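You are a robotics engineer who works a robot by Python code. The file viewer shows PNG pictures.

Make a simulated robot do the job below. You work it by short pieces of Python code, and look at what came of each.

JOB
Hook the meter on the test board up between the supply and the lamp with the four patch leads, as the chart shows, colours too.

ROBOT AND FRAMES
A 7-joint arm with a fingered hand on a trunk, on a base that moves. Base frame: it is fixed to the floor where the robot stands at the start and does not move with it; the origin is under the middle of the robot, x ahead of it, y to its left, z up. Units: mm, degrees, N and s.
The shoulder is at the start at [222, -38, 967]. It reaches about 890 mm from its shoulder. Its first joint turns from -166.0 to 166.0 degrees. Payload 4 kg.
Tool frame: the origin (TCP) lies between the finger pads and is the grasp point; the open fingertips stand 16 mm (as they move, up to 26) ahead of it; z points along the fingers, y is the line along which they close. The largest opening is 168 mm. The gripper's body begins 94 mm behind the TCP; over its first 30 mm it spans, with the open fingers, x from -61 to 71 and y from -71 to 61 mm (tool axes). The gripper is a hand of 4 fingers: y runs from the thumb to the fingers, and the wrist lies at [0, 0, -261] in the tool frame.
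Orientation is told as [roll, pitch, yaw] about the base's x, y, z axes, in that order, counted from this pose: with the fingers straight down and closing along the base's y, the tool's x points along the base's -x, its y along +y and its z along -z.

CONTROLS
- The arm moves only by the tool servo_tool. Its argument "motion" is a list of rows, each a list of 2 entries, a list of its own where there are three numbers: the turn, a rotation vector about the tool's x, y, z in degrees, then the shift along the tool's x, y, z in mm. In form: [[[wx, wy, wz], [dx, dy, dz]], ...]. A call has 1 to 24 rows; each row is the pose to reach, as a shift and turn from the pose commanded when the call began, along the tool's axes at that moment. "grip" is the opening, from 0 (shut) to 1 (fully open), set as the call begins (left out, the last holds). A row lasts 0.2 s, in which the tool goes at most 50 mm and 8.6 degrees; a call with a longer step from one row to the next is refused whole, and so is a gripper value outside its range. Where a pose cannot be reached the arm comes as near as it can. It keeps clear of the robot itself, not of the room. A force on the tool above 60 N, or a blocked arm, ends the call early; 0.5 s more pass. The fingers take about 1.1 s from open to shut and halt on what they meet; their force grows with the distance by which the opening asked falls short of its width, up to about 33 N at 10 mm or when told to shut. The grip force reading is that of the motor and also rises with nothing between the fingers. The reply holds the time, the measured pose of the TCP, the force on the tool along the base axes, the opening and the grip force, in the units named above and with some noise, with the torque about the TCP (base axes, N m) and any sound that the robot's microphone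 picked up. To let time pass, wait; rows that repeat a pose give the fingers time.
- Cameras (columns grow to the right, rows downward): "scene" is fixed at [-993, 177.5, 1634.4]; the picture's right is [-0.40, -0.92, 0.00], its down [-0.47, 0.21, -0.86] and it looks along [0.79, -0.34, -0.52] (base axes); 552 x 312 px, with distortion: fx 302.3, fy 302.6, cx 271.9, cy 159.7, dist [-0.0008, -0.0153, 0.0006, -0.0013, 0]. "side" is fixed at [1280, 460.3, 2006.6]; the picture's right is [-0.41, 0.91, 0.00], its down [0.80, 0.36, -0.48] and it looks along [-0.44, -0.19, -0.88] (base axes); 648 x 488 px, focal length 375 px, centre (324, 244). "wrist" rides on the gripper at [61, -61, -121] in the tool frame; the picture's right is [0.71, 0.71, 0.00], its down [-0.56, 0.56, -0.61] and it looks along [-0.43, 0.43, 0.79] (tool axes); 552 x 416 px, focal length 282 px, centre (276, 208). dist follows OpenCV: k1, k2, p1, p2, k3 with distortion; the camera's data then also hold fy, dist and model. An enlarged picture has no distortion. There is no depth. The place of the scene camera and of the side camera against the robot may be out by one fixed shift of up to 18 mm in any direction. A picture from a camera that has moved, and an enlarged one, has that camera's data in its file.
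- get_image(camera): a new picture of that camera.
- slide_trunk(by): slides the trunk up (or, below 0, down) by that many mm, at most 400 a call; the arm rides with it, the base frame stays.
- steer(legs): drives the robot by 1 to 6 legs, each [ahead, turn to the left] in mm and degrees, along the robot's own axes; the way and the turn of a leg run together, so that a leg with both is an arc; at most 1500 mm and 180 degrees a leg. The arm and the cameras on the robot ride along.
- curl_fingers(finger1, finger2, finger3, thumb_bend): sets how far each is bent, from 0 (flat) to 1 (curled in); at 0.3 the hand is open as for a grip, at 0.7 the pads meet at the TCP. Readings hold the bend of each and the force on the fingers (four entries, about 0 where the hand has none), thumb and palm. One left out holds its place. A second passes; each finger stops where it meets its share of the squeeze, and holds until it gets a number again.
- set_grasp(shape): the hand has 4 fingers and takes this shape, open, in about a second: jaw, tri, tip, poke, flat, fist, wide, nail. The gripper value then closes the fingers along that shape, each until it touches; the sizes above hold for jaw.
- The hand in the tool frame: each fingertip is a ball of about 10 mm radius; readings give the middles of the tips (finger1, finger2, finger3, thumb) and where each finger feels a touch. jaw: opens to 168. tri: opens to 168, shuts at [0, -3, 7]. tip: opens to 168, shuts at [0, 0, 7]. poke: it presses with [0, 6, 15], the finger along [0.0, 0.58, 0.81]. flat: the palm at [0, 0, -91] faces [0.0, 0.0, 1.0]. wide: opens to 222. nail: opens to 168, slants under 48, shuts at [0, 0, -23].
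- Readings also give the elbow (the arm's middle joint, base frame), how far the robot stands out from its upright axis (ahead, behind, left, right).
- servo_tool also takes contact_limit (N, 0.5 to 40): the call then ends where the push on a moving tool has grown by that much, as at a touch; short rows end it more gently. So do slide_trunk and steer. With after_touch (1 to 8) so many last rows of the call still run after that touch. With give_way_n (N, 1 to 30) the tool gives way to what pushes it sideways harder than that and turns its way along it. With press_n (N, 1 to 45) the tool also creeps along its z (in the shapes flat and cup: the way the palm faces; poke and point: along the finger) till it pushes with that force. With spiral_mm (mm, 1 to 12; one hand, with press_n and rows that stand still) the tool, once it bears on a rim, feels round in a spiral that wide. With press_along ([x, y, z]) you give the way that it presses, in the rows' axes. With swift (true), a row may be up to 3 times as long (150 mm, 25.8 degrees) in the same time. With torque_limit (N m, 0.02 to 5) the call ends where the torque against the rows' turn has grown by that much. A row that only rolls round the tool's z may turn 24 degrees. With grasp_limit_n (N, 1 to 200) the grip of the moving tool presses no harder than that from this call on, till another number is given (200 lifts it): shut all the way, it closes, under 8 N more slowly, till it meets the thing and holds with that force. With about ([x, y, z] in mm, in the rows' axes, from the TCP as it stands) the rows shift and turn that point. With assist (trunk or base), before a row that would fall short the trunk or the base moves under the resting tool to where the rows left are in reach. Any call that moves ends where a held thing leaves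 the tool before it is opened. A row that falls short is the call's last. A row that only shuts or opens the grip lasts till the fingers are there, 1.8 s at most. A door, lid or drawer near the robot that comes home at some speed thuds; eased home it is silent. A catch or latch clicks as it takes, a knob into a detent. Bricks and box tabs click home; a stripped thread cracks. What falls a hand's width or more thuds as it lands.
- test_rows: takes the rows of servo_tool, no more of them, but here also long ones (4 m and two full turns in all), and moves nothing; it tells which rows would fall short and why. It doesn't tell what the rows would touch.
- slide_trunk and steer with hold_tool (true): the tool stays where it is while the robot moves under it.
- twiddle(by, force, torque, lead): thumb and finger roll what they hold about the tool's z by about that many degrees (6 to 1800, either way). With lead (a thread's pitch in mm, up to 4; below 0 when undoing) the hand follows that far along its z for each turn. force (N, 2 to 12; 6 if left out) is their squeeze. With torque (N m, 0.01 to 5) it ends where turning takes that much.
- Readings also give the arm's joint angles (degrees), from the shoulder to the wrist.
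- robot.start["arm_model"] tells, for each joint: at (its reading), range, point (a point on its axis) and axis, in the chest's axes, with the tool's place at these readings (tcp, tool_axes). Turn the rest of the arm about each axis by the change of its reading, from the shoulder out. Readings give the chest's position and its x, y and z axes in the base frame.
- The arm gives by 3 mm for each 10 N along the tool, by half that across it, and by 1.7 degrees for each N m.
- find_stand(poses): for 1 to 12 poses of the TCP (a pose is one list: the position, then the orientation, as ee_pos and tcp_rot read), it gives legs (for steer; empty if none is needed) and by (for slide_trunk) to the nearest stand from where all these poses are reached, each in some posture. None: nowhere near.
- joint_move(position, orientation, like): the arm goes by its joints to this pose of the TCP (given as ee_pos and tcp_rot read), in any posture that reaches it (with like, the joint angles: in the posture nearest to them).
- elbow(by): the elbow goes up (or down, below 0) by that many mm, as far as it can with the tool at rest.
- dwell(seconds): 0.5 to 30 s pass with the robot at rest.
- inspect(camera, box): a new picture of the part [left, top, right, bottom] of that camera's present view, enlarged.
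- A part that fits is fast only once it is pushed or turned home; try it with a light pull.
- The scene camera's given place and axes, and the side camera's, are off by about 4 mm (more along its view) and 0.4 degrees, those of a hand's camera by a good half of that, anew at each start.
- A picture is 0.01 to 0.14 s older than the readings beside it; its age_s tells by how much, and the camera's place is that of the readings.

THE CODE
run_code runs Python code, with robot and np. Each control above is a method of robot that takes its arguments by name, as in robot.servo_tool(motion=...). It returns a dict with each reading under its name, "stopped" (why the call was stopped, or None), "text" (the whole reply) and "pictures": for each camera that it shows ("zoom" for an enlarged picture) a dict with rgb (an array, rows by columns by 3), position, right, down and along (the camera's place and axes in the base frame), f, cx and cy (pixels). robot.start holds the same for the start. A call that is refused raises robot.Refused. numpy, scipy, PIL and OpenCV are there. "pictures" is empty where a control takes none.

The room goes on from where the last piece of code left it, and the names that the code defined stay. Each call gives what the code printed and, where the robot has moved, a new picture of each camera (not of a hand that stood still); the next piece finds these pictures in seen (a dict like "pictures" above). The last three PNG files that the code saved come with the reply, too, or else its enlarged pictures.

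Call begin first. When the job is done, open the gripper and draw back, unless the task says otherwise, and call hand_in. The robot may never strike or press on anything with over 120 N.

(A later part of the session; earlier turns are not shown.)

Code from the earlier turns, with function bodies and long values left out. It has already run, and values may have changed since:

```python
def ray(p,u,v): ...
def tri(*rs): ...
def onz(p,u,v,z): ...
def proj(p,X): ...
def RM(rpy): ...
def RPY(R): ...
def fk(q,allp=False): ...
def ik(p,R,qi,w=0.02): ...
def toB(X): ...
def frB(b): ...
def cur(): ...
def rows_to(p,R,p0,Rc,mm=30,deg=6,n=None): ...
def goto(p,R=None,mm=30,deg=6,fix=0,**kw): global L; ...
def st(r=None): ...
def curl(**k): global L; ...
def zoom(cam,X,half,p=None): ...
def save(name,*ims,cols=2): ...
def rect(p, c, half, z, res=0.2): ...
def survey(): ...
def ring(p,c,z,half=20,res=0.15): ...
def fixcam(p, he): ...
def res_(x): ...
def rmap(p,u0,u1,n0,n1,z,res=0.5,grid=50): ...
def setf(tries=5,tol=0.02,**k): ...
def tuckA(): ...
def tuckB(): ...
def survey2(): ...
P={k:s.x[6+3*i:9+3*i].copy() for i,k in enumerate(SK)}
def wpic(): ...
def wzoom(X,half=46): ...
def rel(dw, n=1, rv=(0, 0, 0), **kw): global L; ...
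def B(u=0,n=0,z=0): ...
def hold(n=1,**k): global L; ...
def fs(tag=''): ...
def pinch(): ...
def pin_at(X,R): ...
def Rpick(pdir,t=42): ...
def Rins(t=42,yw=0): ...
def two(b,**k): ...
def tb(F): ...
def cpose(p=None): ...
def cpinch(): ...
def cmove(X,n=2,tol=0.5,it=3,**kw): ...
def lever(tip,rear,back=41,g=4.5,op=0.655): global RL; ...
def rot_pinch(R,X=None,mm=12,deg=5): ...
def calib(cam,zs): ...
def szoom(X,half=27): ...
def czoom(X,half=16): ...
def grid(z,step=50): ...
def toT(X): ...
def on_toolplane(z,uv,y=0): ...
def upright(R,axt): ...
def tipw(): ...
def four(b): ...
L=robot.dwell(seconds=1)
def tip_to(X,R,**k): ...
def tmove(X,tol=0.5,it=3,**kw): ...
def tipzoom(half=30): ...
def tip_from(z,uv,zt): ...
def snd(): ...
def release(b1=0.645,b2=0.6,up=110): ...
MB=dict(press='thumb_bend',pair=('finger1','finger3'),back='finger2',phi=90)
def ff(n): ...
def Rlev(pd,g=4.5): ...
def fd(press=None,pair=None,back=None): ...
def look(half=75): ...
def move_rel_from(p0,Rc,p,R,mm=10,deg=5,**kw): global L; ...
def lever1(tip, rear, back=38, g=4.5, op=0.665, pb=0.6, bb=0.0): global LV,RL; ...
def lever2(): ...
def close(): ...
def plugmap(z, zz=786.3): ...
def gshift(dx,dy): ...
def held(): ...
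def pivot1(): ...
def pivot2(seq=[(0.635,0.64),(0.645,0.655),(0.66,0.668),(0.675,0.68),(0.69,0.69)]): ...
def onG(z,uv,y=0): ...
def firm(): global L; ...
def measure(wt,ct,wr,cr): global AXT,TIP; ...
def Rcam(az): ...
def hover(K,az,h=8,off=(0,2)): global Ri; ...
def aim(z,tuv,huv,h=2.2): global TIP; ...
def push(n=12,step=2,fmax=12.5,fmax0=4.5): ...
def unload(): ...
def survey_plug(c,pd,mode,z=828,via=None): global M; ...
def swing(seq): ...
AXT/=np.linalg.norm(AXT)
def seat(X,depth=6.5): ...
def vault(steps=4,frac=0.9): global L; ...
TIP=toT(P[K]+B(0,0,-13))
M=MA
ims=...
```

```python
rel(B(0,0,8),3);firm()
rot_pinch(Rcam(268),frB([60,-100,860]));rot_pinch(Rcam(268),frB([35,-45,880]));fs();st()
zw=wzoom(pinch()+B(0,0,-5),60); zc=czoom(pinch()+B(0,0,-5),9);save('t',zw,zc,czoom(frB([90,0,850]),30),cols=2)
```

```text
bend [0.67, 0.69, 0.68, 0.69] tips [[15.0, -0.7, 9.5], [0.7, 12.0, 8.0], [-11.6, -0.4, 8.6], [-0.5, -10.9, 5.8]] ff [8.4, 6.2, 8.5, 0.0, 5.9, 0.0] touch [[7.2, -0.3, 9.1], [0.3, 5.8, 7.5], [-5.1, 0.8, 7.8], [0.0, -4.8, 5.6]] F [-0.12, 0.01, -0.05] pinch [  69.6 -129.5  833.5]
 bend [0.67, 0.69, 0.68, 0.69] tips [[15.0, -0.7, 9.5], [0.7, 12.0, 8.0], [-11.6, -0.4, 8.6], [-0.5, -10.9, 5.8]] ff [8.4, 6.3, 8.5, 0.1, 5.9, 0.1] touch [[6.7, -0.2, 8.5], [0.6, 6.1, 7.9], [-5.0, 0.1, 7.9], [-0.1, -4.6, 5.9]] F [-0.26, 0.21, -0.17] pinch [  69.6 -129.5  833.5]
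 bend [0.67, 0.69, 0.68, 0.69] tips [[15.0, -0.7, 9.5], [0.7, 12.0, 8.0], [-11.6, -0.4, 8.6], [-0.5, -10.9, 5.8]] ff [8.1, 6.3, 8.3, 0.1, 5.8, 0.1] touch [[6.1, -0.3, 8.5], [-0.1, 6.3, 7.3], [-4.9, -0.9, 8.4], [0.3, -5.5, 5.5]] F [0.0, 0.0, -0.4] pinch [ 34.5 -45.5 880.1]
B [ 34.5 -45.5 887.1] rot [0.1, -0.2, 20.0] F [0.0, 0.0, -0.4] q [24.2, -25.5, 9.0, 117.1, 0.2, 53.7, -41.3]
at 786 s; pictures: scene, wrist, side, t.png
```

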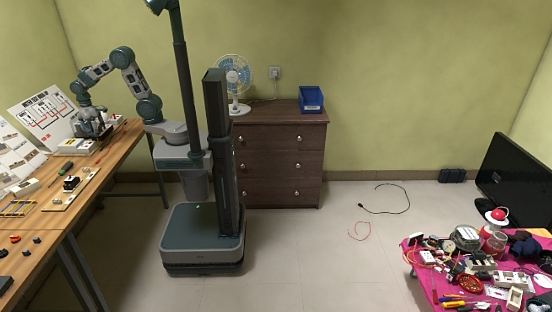

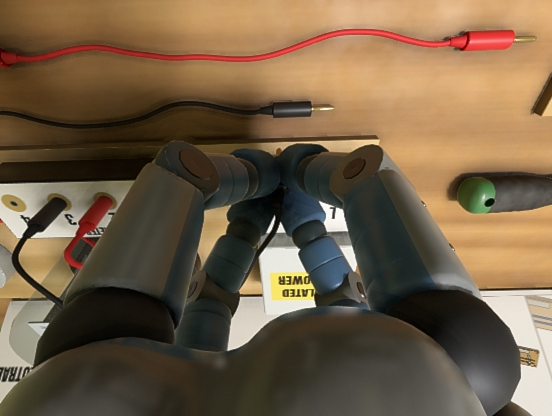

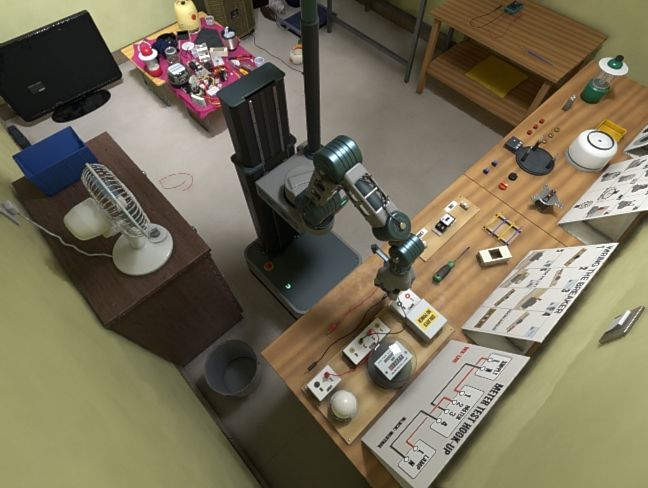

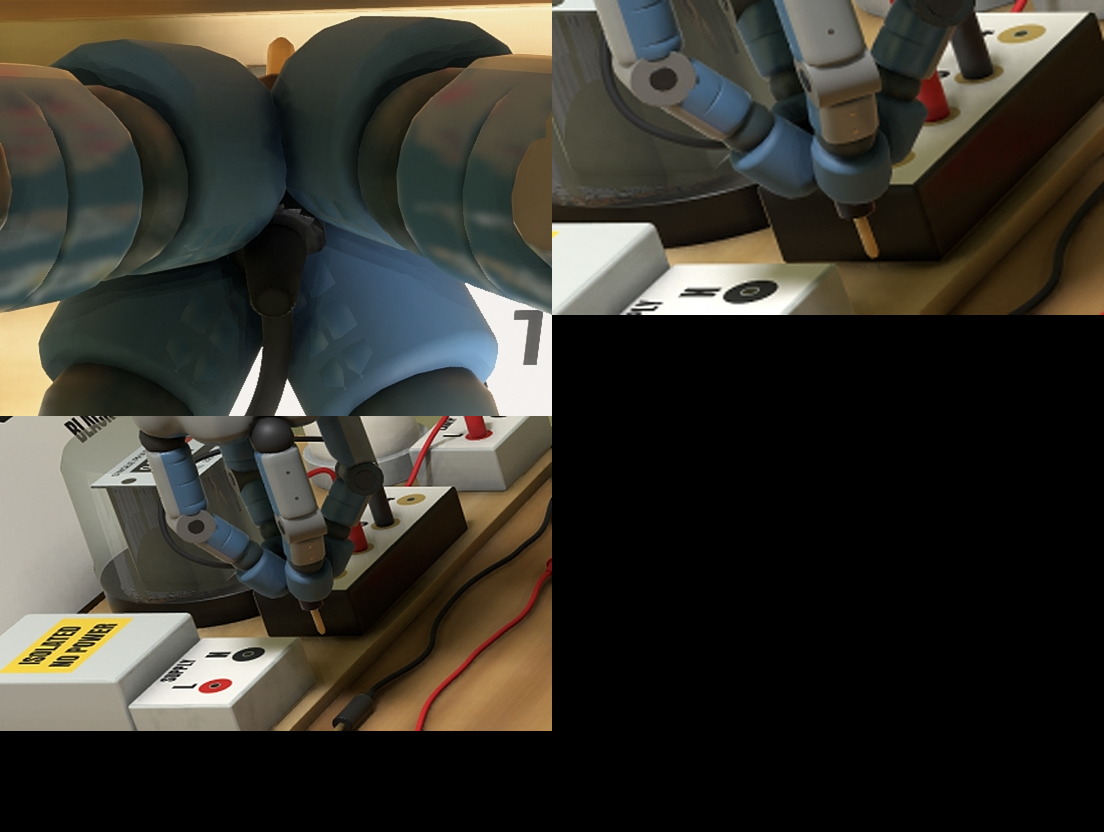

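```python
def measure2(wt,ct,wr,ln=57.0):
    global TIP,AXT
    X,e=tri(ray(zw,*wt),ray(zc,*ct));o,d=ray(zw,*wr);d=d/np.linalg.norm(d)
    b=d@(X-o);disc=b*b-((X-o)@(X-o)-ln*ln);X2=o+d*(b-np.sqrt(max(disc,0)))
    TIP=toT(X);AXT=TIP-toT(X2);AXT/=np.linalg.norm(AXT)
    print('tip',TIP,e,'rear',toT(X2),'axis',AXT*100,'at pinch',TIP-AXT*(TIP[2]-7.5)/AXT[2])
    print('front in scene',proj(zc,X+(X2-X)*18/ln),'tip',proj(zc,X))
measure2((280,42),(323,256),(276,297))
```

```text
tip [ 3.  -1.3 48.5] [0.1, 0.1] rear [ 0.5  0.  -8.4] axis [ 4.5 -2.3 99.9] at pinch [ 1.2 -0.3  7.5]
front in scene [305.6 212.4] tip [322.3 256. ]
at 786 s; pictures: none, as the robot has not moved
```

```python
K='SN';z0=hover(K,268)
```

```text
short by 2.8 0.0 clock: 788.1
ee_pos: [787.1, 515.4, 900.5]
tcp_rot: [1.3, -2.6, 20.0]
wrist_force: [0.1, 0.3, 0.4]
ft_torque: [-0.02, -0.01, 0.02]
finger_gap: 2.7
gripper_force: 14.1
shape: fingers
bend: [0.67, 0.69, 0.68, 0.69]
finger forces: [8.2, 6.4, 8.2, 0.0, 6.0, 0.0]
fingertips: [[15.0, -0.7, 9.5], [0.7, 12.
 bend [0.67, 0.69, 0.68, 0.69] tips [[15.0, -0.7, 9.5], [0.7, 12.0, 8.0], [-11.6, -0.4, 8.6], [-0.5, -10.9, 5.8]] ff [8.1, 6.4, 8.1, 0.0, 6.2, 0.0] touch [[7.1, -1.0, 9.3], [0.6, 6.5, 8.1], [-5.6, -0.2, 7.9], [-0.1, -6.2, 6.7]] F [-0.6, 0.5, -0.2] pinch [ 31.1   2.7 873.1]
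B [ 31.    2.3 880.1] rot [1.3, -2.6, 20.0] F [-0.6, 0.5, -0.2] q [21.9, -23.9, 16.4, 108.5, 2.0, 52.5, -42.2]
[274.  210.1] [285.3 126.2]
at 791 s; pictures: scene, wrist, side, t.png
```

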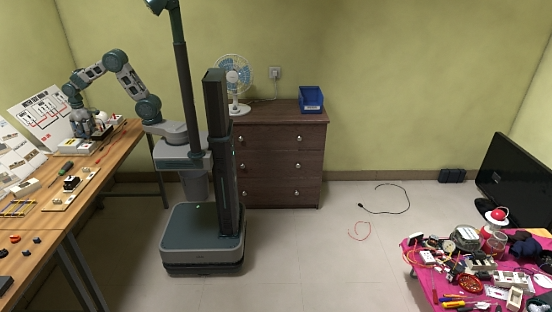

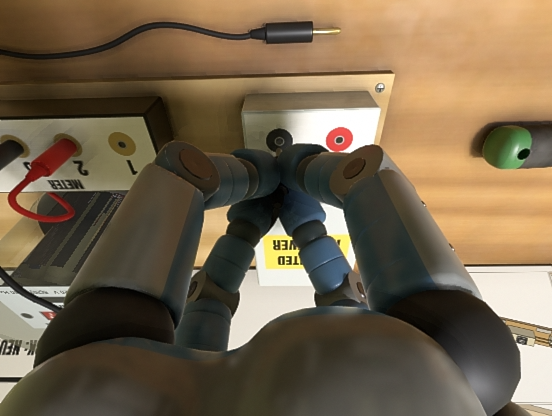

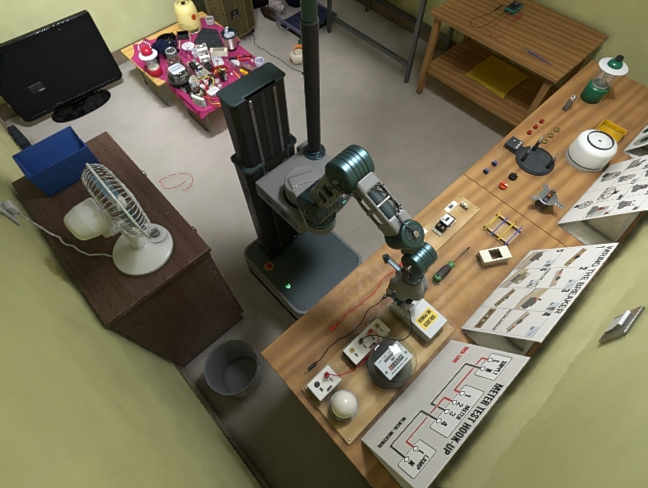

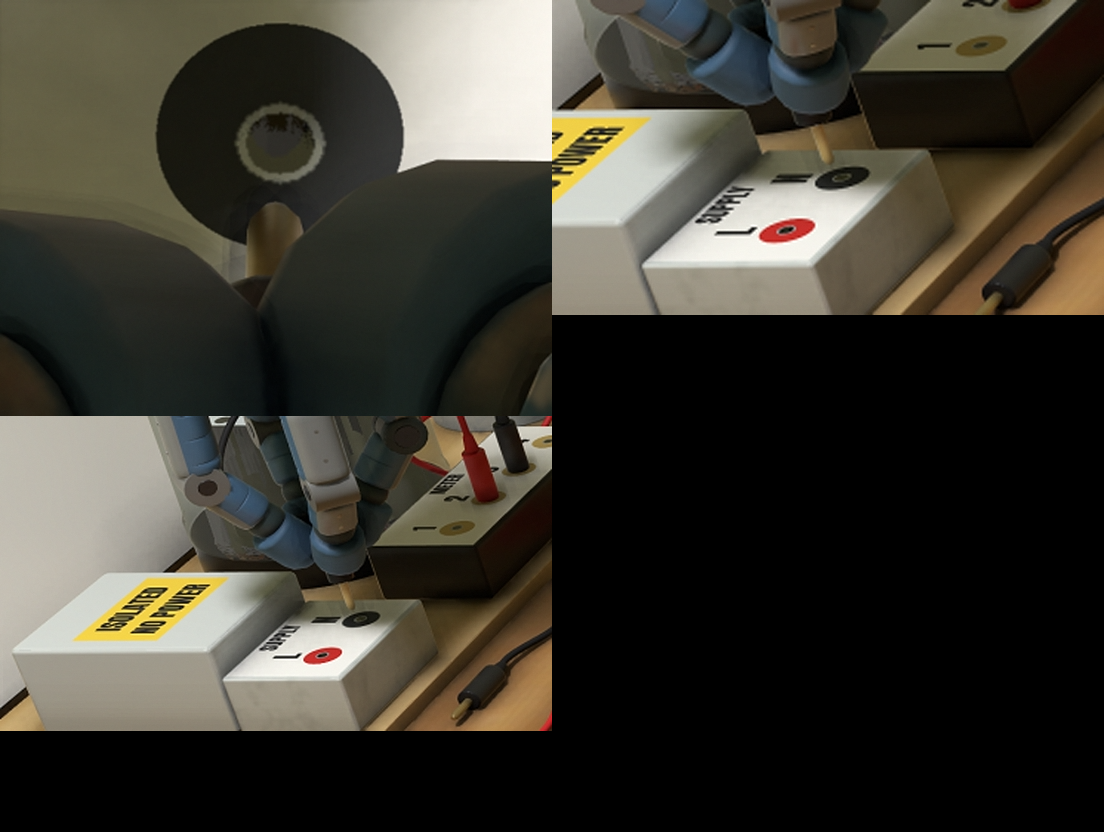

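```python
z0=aim(z0,(275,213),(281,142))
```

```text
move [-0.4 -1.3 -5.9]
h 1.0681708139603643 tip [274.9 208.6] foot [275.  201.4]
at 792 s; pictures: scene, wrist, side, t.png
```

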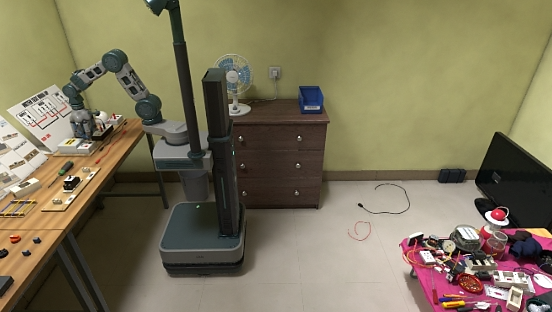

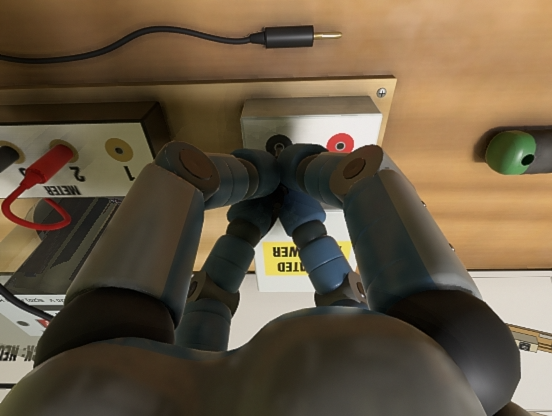

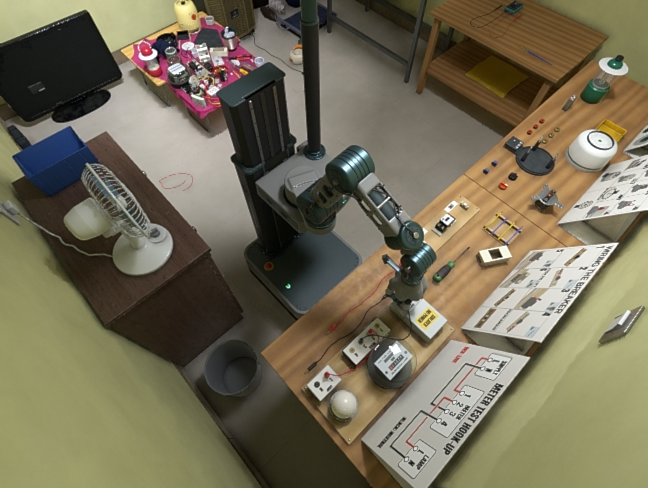

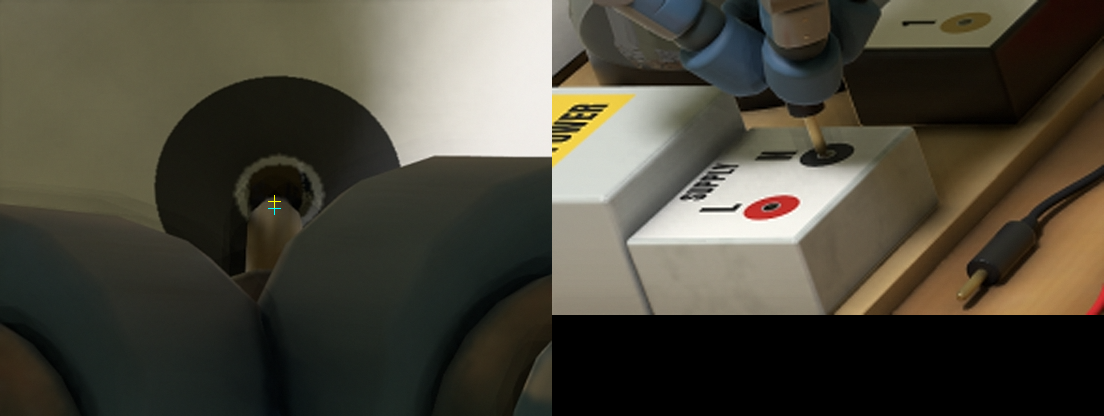

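```python
rel(B(-0.3,-0.4,0),1)
def push2(n=18,step=2,fmax=17,fmax0=4.5,fseat=12):
    snapped=False
    for i in range(n):
        rel(B(0,0,-step),2);s=snd();hold(2);s+=snd();F=tb(np.array(L['mean force']));dep=P[K][2]-tipw()[2]
        print(round(dep,1),toB(tipw()),F,L['finger forces'],s)
        if F[2]>7: step=1.2
        if dep<3 and F[2]>fmax0: print('on the rim');return False
        if snapped and F[2]>fseat: break
        if s: snapped=True;step=1.0
        if F[2]>fmax or np.hypot(F[0],F[1])>6 or dep>24: break
    return snapped
ok=push2(22);print(ok);fs();save('t',czoom(P[K]+B(0,0,15),10))
```

```text
0.1 [ 30.9  -0.3 824.6] [ 0.2 -0.2  1.4] [7.9, 6.7, 6.9, 0.0, 7.3, 0.0] []
-0.2 [ 30.5  -0.5 824.8] [ 0.3 -0.5  5. ] [8.1, 7.7, 7.5, 0.0, 10.3, 0.0] []
on the rim
False
 bend [0.68, 0.68, 0.68, 0.7] tips [[13.1, -0.2, 8.6], [0.9, 11.7, 8.4], [-13.4, -0.1, 8.1], [-0.1, -11.6, 6.5]] ff [8.1, 7.7, 7.5, 0.0, 10.3, 0.0] touch [[5.4, -0.5, 7.7], [-0.1, 6.1, 8.5], [-5.9, 0.5, 6.7], [0.4, -4.9, 7.1]] F [0.13, -0.57, 5.04] pinch [ 31.1   0.5 865.9]
at 795 s; pictures: scene, wrist, side, t.png
```

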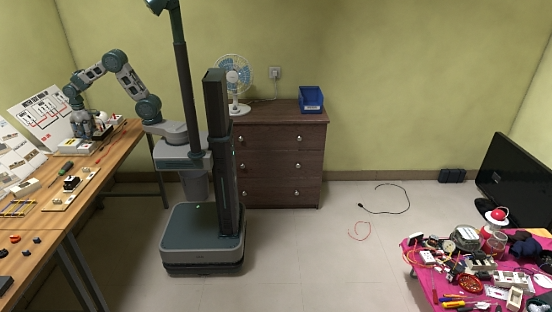

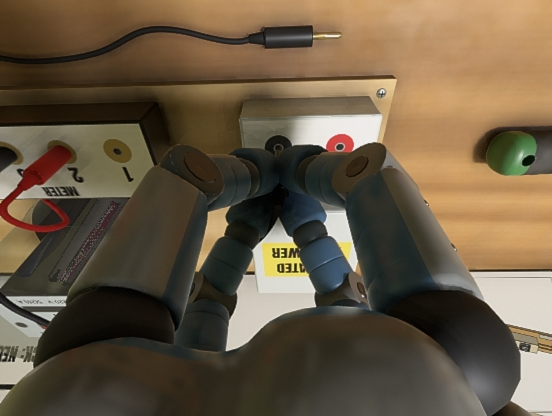

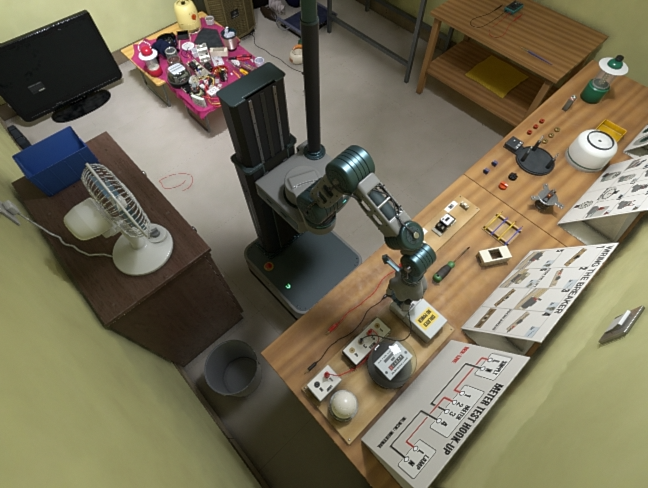

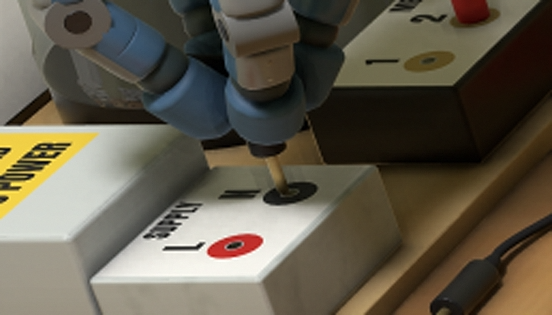

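```python
za=tipzoom();rel(B(0,0,3.2),2);hold(2);fs();z0=tipzoom();print(toB(tipw()));save('t',za,z0,czoom(tipw(),5),cols=2)
```

```text
bend [0.68, 0.68, 0.68, 0.7] tips [[13.1, -0.2, 8.6], [0.9, 11.7, 8.4], [-13.4, -0.1, 8.1], [-0.1, -11.6, 6.5]] ff [7.6, 7.5, 7.2, 0.1, 9.6, 0.0] touch [[5.7, -0.2, 8.1], [-0.3, 6.6, 8.3], [-5.7, 0.7, 7.3], [-0.6, -5.1, 7.1]] F [-0.46, 0.12, -0.1] pinch [ 30.4   1.1 868.6]
[ 28.6  -0.6 824.9]
at 796 s; pictures: scene, wrist, side, t.png
```

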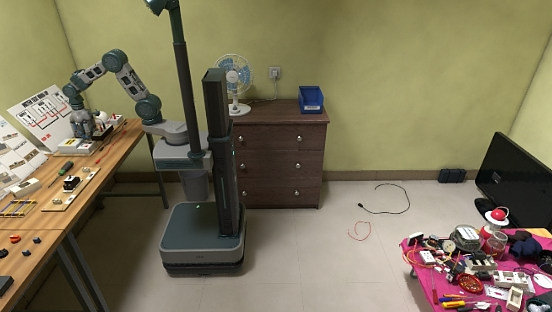

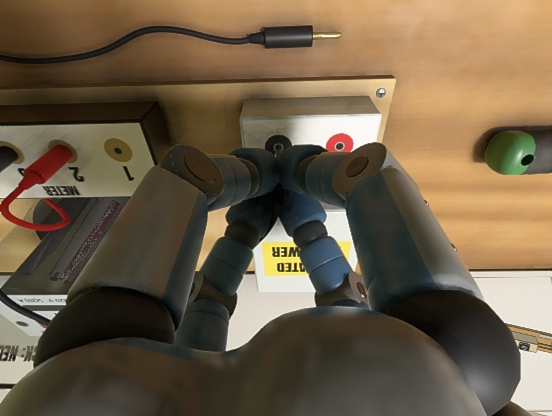

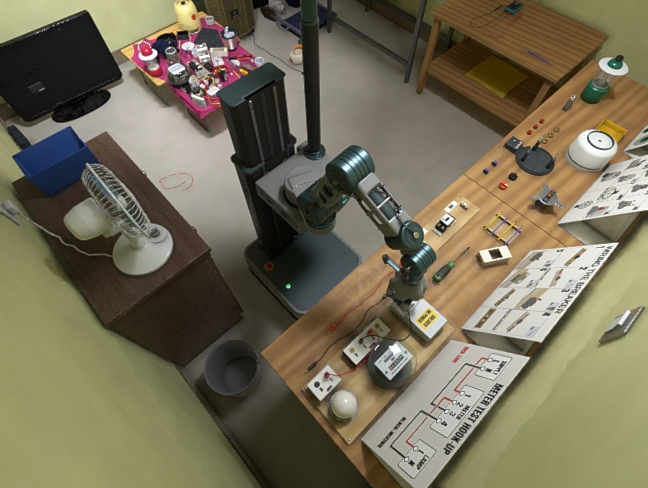

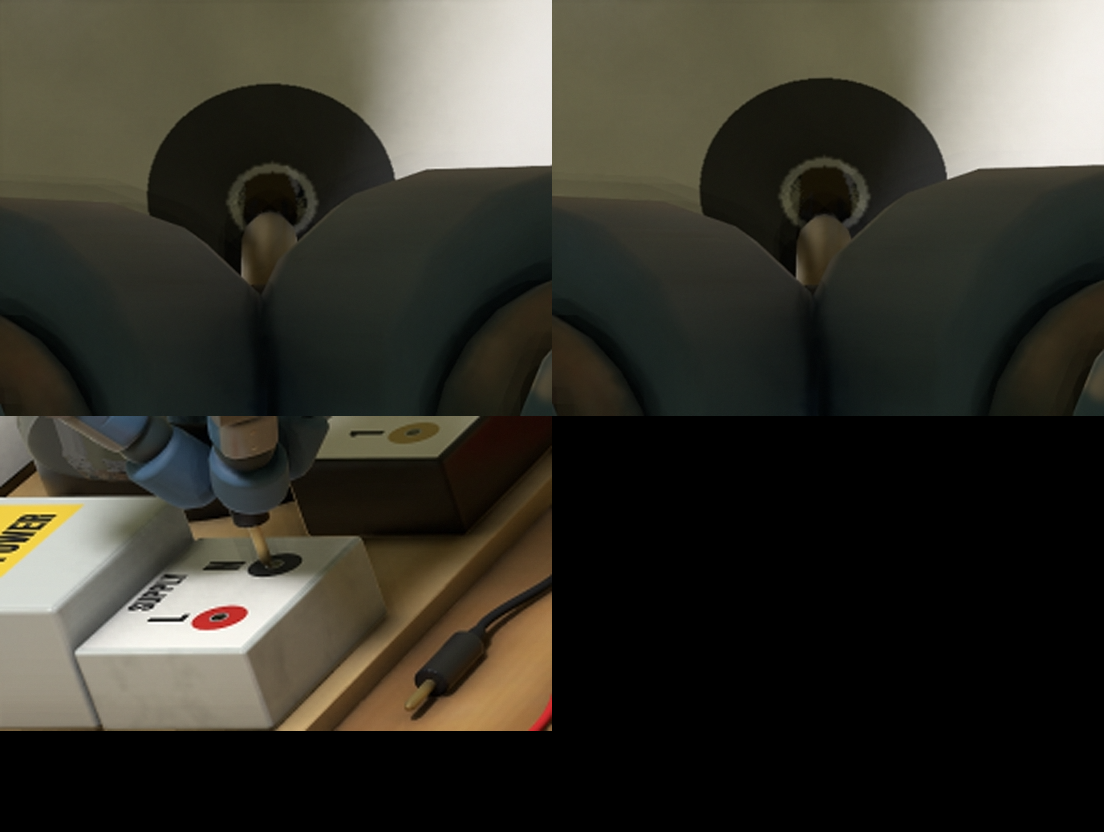

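```python
rel(B(0,0,0.6),1);rel(B(-0.2,-2.1,0),2);za=tipzoom()
ok=push2(22);print(ok);fs();save('t',za,czoom(P[K]+B(0,0,15),10))
```

```text
1.2 [ 29.4  -1.4 823.5] [ 0.1  0.3 -0.5] [7.7, 7.4, 7.0, 0.0, 9.6, 0.0] []
1.8 [ 29.3  -1.8 822.8] [-0.1  0.3  0.3] [7.6, 7.5, 7.1, 0.0, 9.6, 0.0] []
2.4 [ 30.9  -3.1 822.3] [-0.1 -0.2  0.1] [7.6, 7.5, 7.2, 0.0, 9.8, 0.1] []
4.9 [ 29.   -2.7 819.8] [-0.1 -0.7  2.9] [7.9, 7.8, 7.2, 0.1, 10.0, 0.0] []
7.0 [ 29.1  -2.6 817.7] [-0.1 -0.4  3. ] [7.8, 7.7, 7.2, 0.0, 10.1, 0.0] []
8.6 [ 28.9  -4.4 816.1] [-0.  -0.6  2.8] [8.0, 7.8, 7.3, 0.1, 10.1, 0.1] []
11.2 [ 29.4  -2.3 813.4] [ 0.1 -0.3  3.1] [7.8, 7.7, 7.4, 0.0, 10.0, 0.0] []
12.2 [ 30.2  -2.5 812.5] [-0.2 -0.2  6.2] [8.2, 8.0, 7.6, 0.0, 10.3, 0.0] []
12.6 [ 30.   -3.4 812.1] [ 0.2 -0.4  8.7] [8.6, 8.1, 8.0, 0.1, 10.6, 0.0] []
13.0 [ 29.9  -3.3 811.7] [ 0.4 -0.6  9.8] [8.7, 8.2, 8.1, 0.0, 10.9, 0.1] []
14.6 [ 30.   -1.8 810.1] [ 1.  -0.2 11.1] [8.4, 8.6, 8.5, 0.1, 9.8, 0.0] []
16.3 [ 28.9  -2.5 808.4] [ 0.5 -0.2  9.1] [8.2, 8.5, 8.2, 0.1, 9.5, 0.1] ['heard: snap']
16.3 [ 28.9  -2.6 808.4] [ 0.6 -0.1  9.1] [8.3, 8.4, 8.2, 0.0, 9.4, 0.1] []
18.4 [ 30.1  -2.2 806.3] [ 0.1 -0.3  9.2] [8.2, 8.5, 8.2, 0.0, 9.5, 0.0] []
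18.7 [ 30.1  -2.1 806. ] [ 0.4 -0.8 11.4] [8.5, 8.8, 8.4, 0.0, 9.8, 0.0] []
19.6 [ 28.7  -3.  805. ] [ 1.3 -1.1 11.8] [10.3, 8.4, 8.9, 0.0, 11.6, 0.0] []
20.2 [ 28.5  -3.1 804.5] [ 0.2 -2.7 14.2] [10.4, 6.5, 7.6, 0.0, 9.9, 0.1] []
True
 bend [0.68, 0.68, 0.67, 0.7] tips [[11.8, 0.7, 6.4], [0.1, 12.2, 8.4], [-13.5, -0.7, 8.5], [-0.1, -11.6, 6.5]] ff [10.4, 6.5, 7.6, 0.0, 9.9, 0.1] touch [[3.7, -0.3, 7.8], [-0.4, 7.2, 7.5], [-5.7, 0.3, 8.7], [-0.2, -4.2, 8.3]] F [-0.86, -2.58, 14.19] pinch [ 29.7  -0.6 846.2]
at 818 s; pictures: scene, wrist, side, t.png
```

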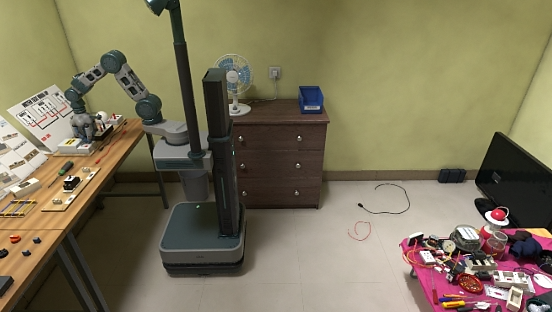

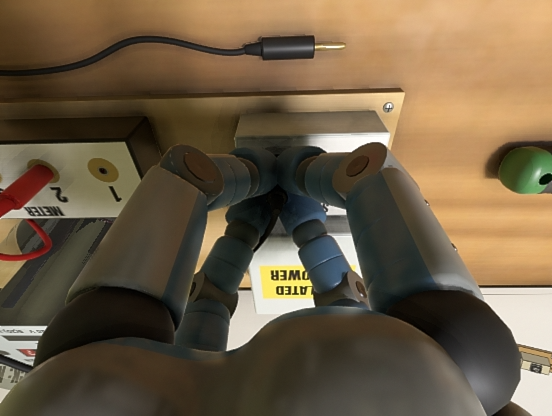

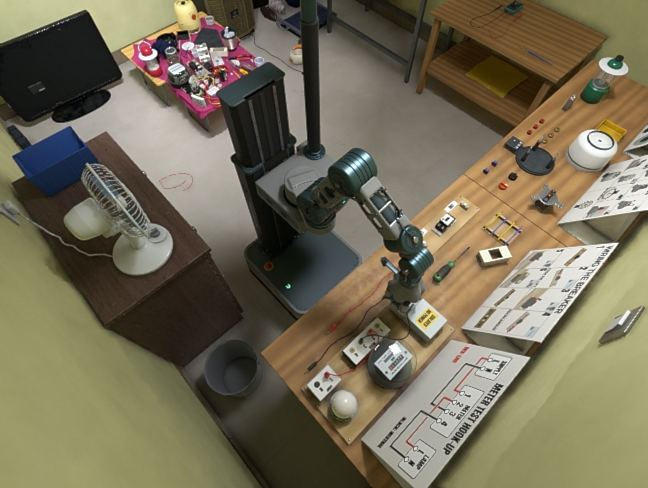

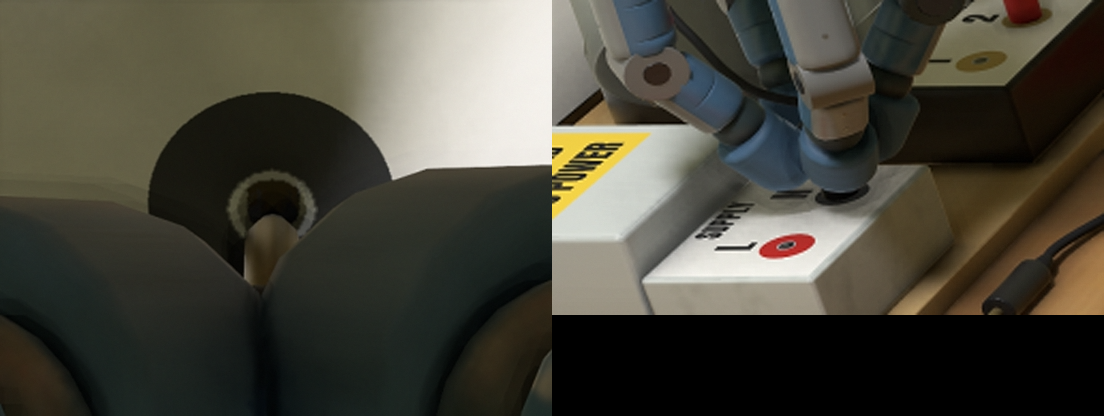

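```python
unload();release(b1=0.65);save('t',czoom(P[K]+B(0,0,15),10),czoom(frB([110,0,850]),30))
```

```text
[ 30.4  -2.2 804.9] [ 0.4 -2.2 -0.1] []
[ 30.3  -2.3 804.9] [ 0.3 -0.6 -2.9] []
open bend [0.65, 0.65, 0.65, 0.65] tips [[20.0, 0.1, 6.4], [-0.1, 20.1, 6.9], [-19.8, -0.2, 6.6], [0.6, -19.7, 7.3]] ff [0.0, 0.0, 0.1, 0.0, 0.0, 0.1] touch None F [-0.1, -0.13, 0.3] pinch [ 28.8  -0.9 846.6]
 bend [0.65, 0.65, 0.65, 0.65] tips [[20.0, 0.1, 6.4], [-0.1, 20.1, 6.9], [-19.8, -0.2, 6.6], [0.6, -19.7, 7.3]] ff [0.1, 0.0, 0.0, 0.0, 0.0, 0.0] touch None F [-0.9, -0.8, 0.4] pinch [ 29.6  -0.1 868.4]
 bend [0.6, 0.6, 0.6, 0.6] tips [[29.6, -0.1, 7.3], [0.0, 30.8, 6.7], [-29.3, -0.4, 6.2], [0.0, -30.0, 7.5]] ff [0.0, 0.0, 0.0, 0.0, 0.0, 0.1] touch None F [0.8, 0.7, -0.5] pinch [ 28.7  -0.6 958.1]
at 829 s; pictures: scene, wrist, side, t.png
```

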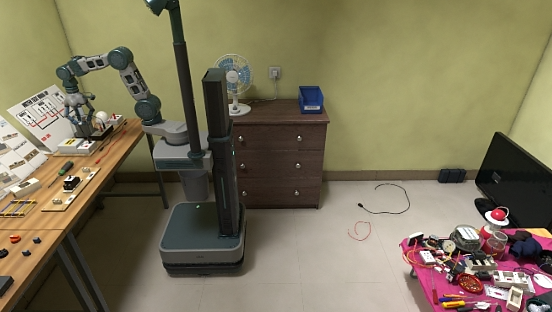

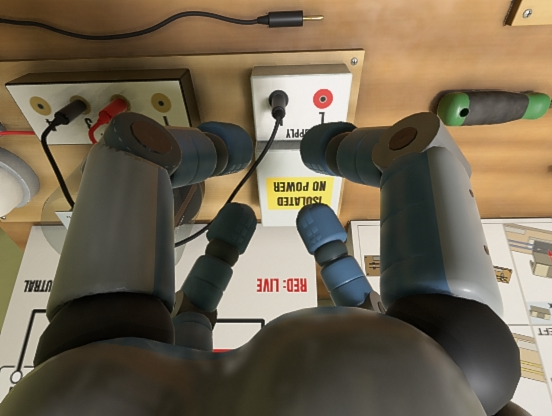

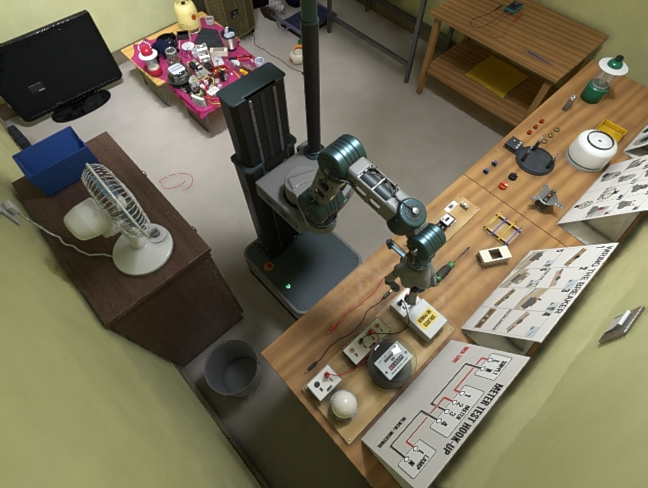

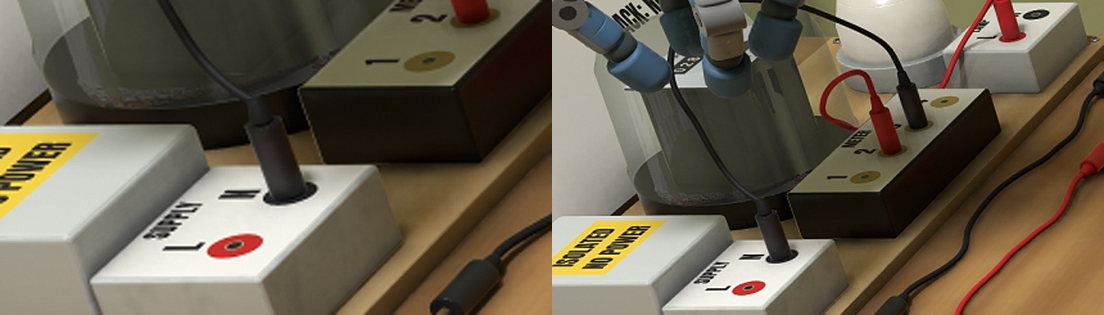

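```python
rel(B(0,-90,20),5)
z1=survey_plug((231,-101),0,MB)
```

```text
B [230.8 -99.2 835.7] rot [-4.8, 0.2, 66.8] F [0.3, 0.7, 0.5] q [48.6, -31.1, 16.9, 118.7, 6.4, 43.0, -111.3]
at 843 s; pictures: scene, wrist, side, t.png
```

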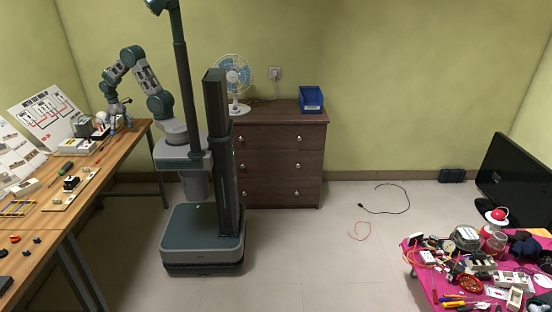

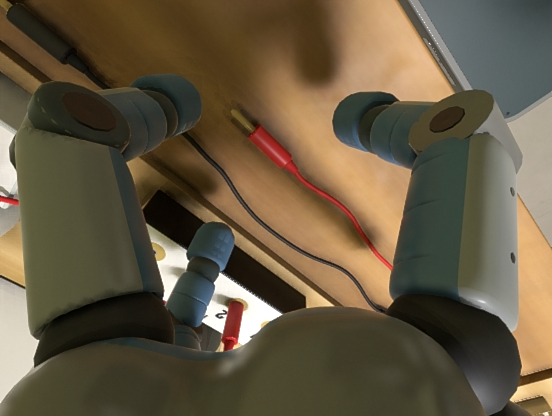

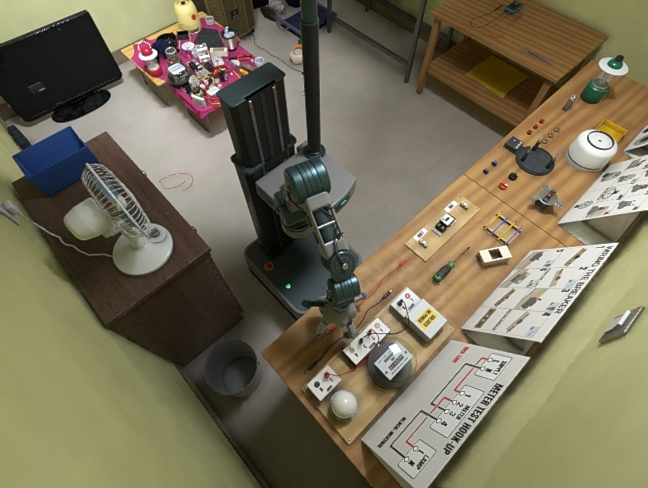

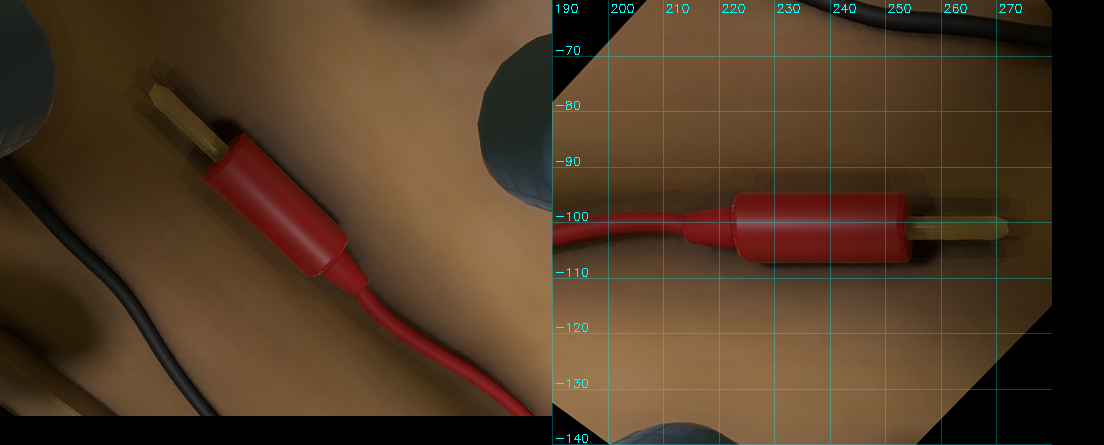

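```python
z0=lever1((272,-101),(223.5,-101),back=39,g=5.5,pb=0.603); save('t',z0,plugmap(z0))
```

```text
hover bend [0.66, 0.05, 0.66, 0.6] tips [[17.9, -1.2, 7.1], [0.4, 123.9, -12.6], [-18.3, 0.8, 7.2], [-0.7, -30.7, 7.2]] ff [0.0, 0.0, 0.0, 0.0, 0.1, 0.1] touch None F [-0.7, 0.2, -0.4] pinch [ 234.7 -101.5  804.2]
[ 233.6 -101.2  804.9] [ 233. -101.]
at 848 s; pictures: scene, wrist, side, t.png
```

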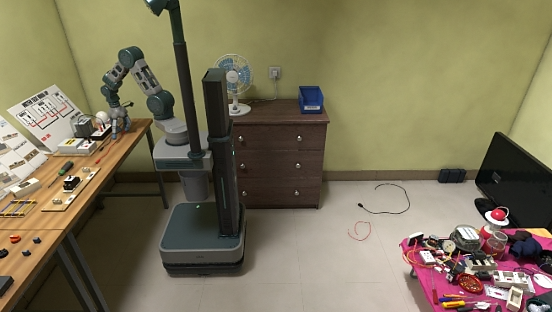

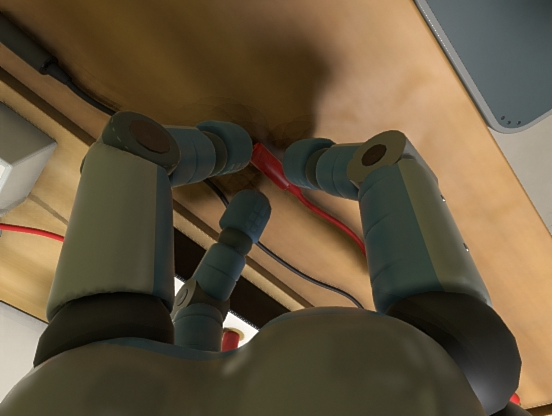

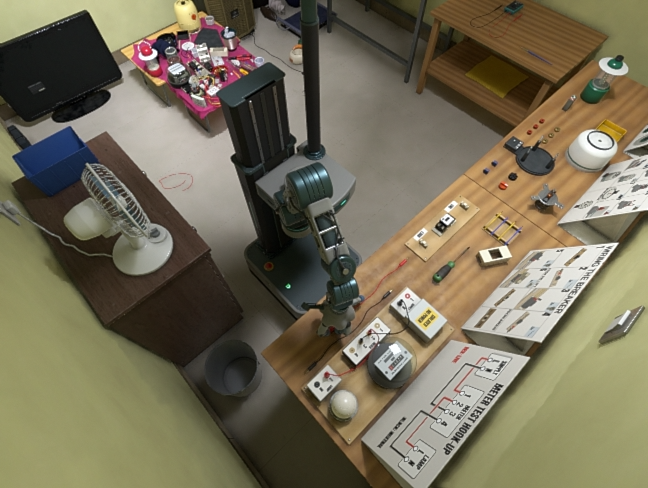

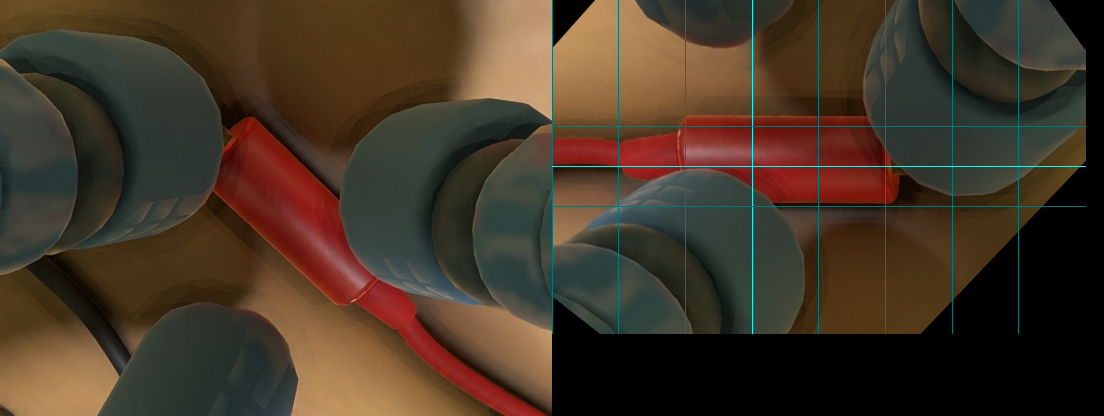

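```python
gshift(0,0.9);za=lever2();zb=close();rel(B(0,0,14),4);fs('lift');save('t',za,zb,look(70),czoom(pinch(),12),cols=2)
```

```text
low bend [0.66, 0.05, 0.66, 0.6] tips [[17.9, -1.2, 7.1], [0.4, 123.9, -12.6], [-18.3, 0.8, 7.2], [-0.7, -30.7, 7.2]] ff [0.0, 0.1, 0.0, 0.1, 0.2, 0.1] touch None F [-0.9, -0.8, -0.1] pinch [233.3 -99.6 794.3]
down bend [0.66, 0.05, 0.67, 0.6] tips [[16.3, 0.0, 7.3], [0.4, 123.9, -12.6], [-17.3, -0.5, 6.1], [0.1, -30.2, 7.2]] ff [0.1, 0.0, 0.0, 0.0, 4.3, 0.0] touch [None, None, None, [1.0, -32.6, 17.8]] F [1.2, -0.6, 4.0] pinch [ 234.1 -100.1  791.5]
[ 233.2 -100.2  791.8]
0.678 bend [0.67, 0.05, 0.68, 0.6] tips [[15.0, -0.4, 6.7], [0.4, 123.9, -12.6], [-15.1, -0.9, 5.5], [0.2, -31.0, 6.8]] ff [0.7, 0.0, 0.3, 0.0, 3.6, 0.1] touch [[10.3, 1.2, 12.8], None, None, [1.5, -32.2, 17.7]] F [0.29, 0.21, 3.47] pinch [233.8 -99.9 791.5]
0.695 bend [0.67, 0.05, 0.68, 0.6] tips [[13.8, 0.5, 7.9], [0.4, 123.9, -12.6], [-12.6, 0.1, 8.1], [0.2, -31.0, 6.8]] ff [6.3, 0.1, 3.1, 0.0, 0.8, 0.1] touch [[12.3, 2.9, 14.8], None, [-7.5, 1.2, 9.3], [1.6, -32.1, 17.6]] F [-0.27, -0.49, 5.23] pinch [233.9 -98.4 792.3]
STOP stopped in row 3: the held thing left the tool; the commanded pose is now the measured one
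up3 bend [0.67, 0.05, 0.68, 0.6] tips [[14.1, -0.1, 9.4], [0.4, 123.9, -12.6], [-13.2, -0.1, 7.3], [0.0, -30.0, 7.1]] ff [4.2, 0.0, 2.7, 0.0, 0.0, 0.0] touch [[10.2, 2.4, 12.2], None, [-4.9, -0.3, 8.2], None] F [0.1, 1.4, 0.9] pinch [233.9 -98.3 792.7]
lift bend [0.67, 0.05, 0.69, 0.6] tips [[14.9, 0.9, 8.4], [0.4, 123.9, -12.6], [-12.6, 0.5, 7.2], [0.0, -30.0, 7.1]] ff [2.1, 0.1, 2.1, 0.1, 0.0, 0.0] touch [[6.6, 0.7, 8.3], None, [-3.7, 0.1, 8.0], None] F [1.0, 0.4, -0.1] pinch [233.9 -99.4 806.7]
at 860 s; pictures: scene, wrist, side, t.png
```

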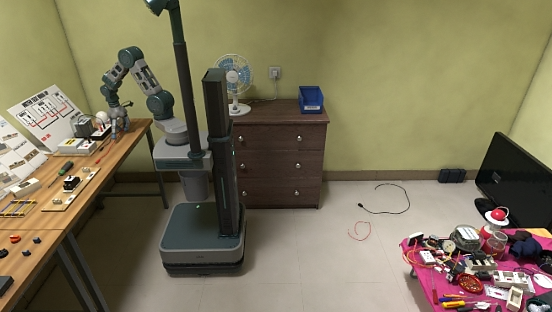

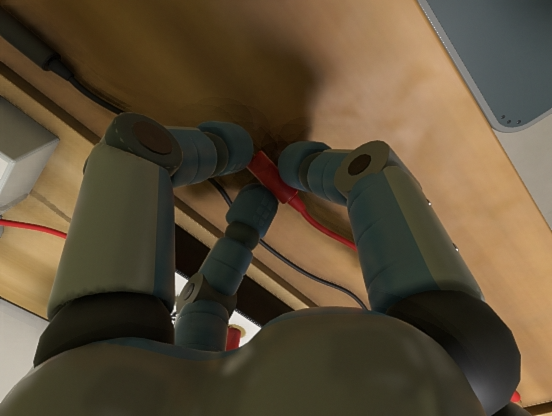

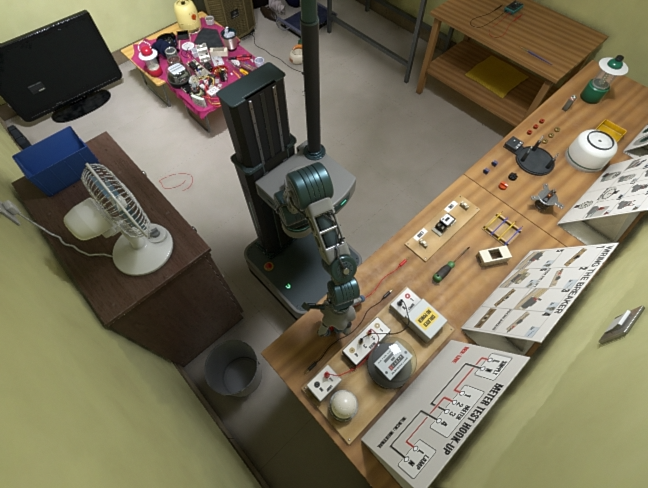

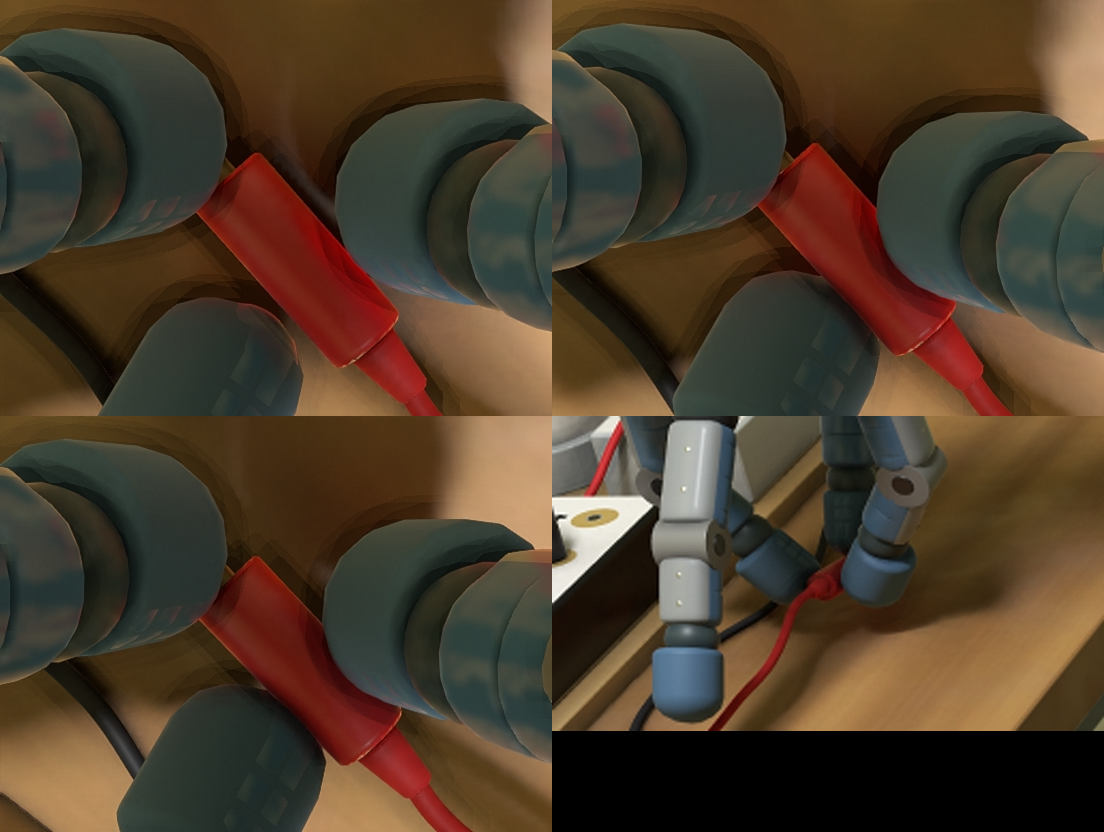

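```python
rel(B(0,0,7),2)
curl(**fd(pair=0.70));fs('pair')
def backto(b,n=6):
    idx={'finger1':0,'finger2':1,'finger3':2,'thumb_bend':3}[M['back']]
    for i in range(n):
        curl(**fd(back=b))
        if L['bend'][idx]>b-0.02: break
    fs('back')
backto(0.27)
rot_pinch(Rlev(-62,3),frB([243,-135,815]),mm=8,deg=4);fs()
ims=[look(65)]+swing([('press',0.613),('press',0.626)])
save('t',*ims,czoom(pinch(),16),cols=2)
```

```text
pair bend [0.68, 0.05, 0.67, 0.6] tips [[12.7, 0.3, 7.9], [0.4, 123.9, -12.6], [-12.8, -0.7, 9.6], [0.0, -30.0, 7.1]] ff [3.9, 0.0, 3.8, 0.0, 0.1, 0.0] touch [[5.3, -0.2, 8.6], None, [-5.8, 0.2, 8.6], None] F [0.09, -0.11, 0.03] pinch [ 234.4 -100.2  813.5]
back bend [0.68, 0.26, 0.67, 0.6] tips [[12.7, 0.3, 7.9], [-0.2, 99.0, 3.8], [-14.0, -0.3, 9.1], [0.0, -30.0, 7.1]] ff [3.6, 0.0, 3.5, 0.0, 0.1, 0.0] touch [[6.1, -0.2, 9.0], None, [-6.3, 0.1, 8.9], None] F [0.0, 0.18, -0.25] pinch [ 234.4 -100.2  813.5]
 bend [0.68, 0.27, 0.67, 0.6] tips [[12.7, 0.3, 7.9], [0.0, 97.8, 3.5], [-14.0, -0.3, 9.1], [0.0, -30.0, 7.1]] ff [3.6, 0.1, 3.6, 0.0, 0.0, 0.0] touch [[5.8, 0.1, 8.3], None, [-5.9, 0.1, 9.0], None] F [-0.6, 0.3, 0.2] pinch [ 241.7 -134.3  814.6]
('press', 0.613) bend [0.68, 0.27, 0.67, 0.61] tips [[12.7, 0.3, 7.9], [0.0, 97.8, 3.5], [-14.0, -0.3, 9.1], [-0.2, -28.6, 6.6]] ff [3.7, 0.1, 3.6, 0.0, 0.2, 0.0] touch [[5.7, -0.7, 8.9], None, [-6.0, 0.1, 8.9], None] F [-0.13, -0.03, -0.24] pinch [ 241.8 -134.1  814.6]
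('press', 0.626) bend [0.68, 0.27, 0.67, 0.61] tips [[12.7, 0.3, 7.9], [0.0, 97.8, 3.5], [-14.0, -0.3, 9.1], [0.4, -30.7, 8.1]] ff [3.5, 0.0, 3.6, 0.1, 0.0, 0.0] touch [[6.0, -0.1, 9.4], None, [-6.0, 0.0, 8.9], None] F [-0.1, -0.06, -0.25] pinch [ 241.8 -134.1  814.6]
at 869 s; pictures: scene, wrist, side, t.png
```

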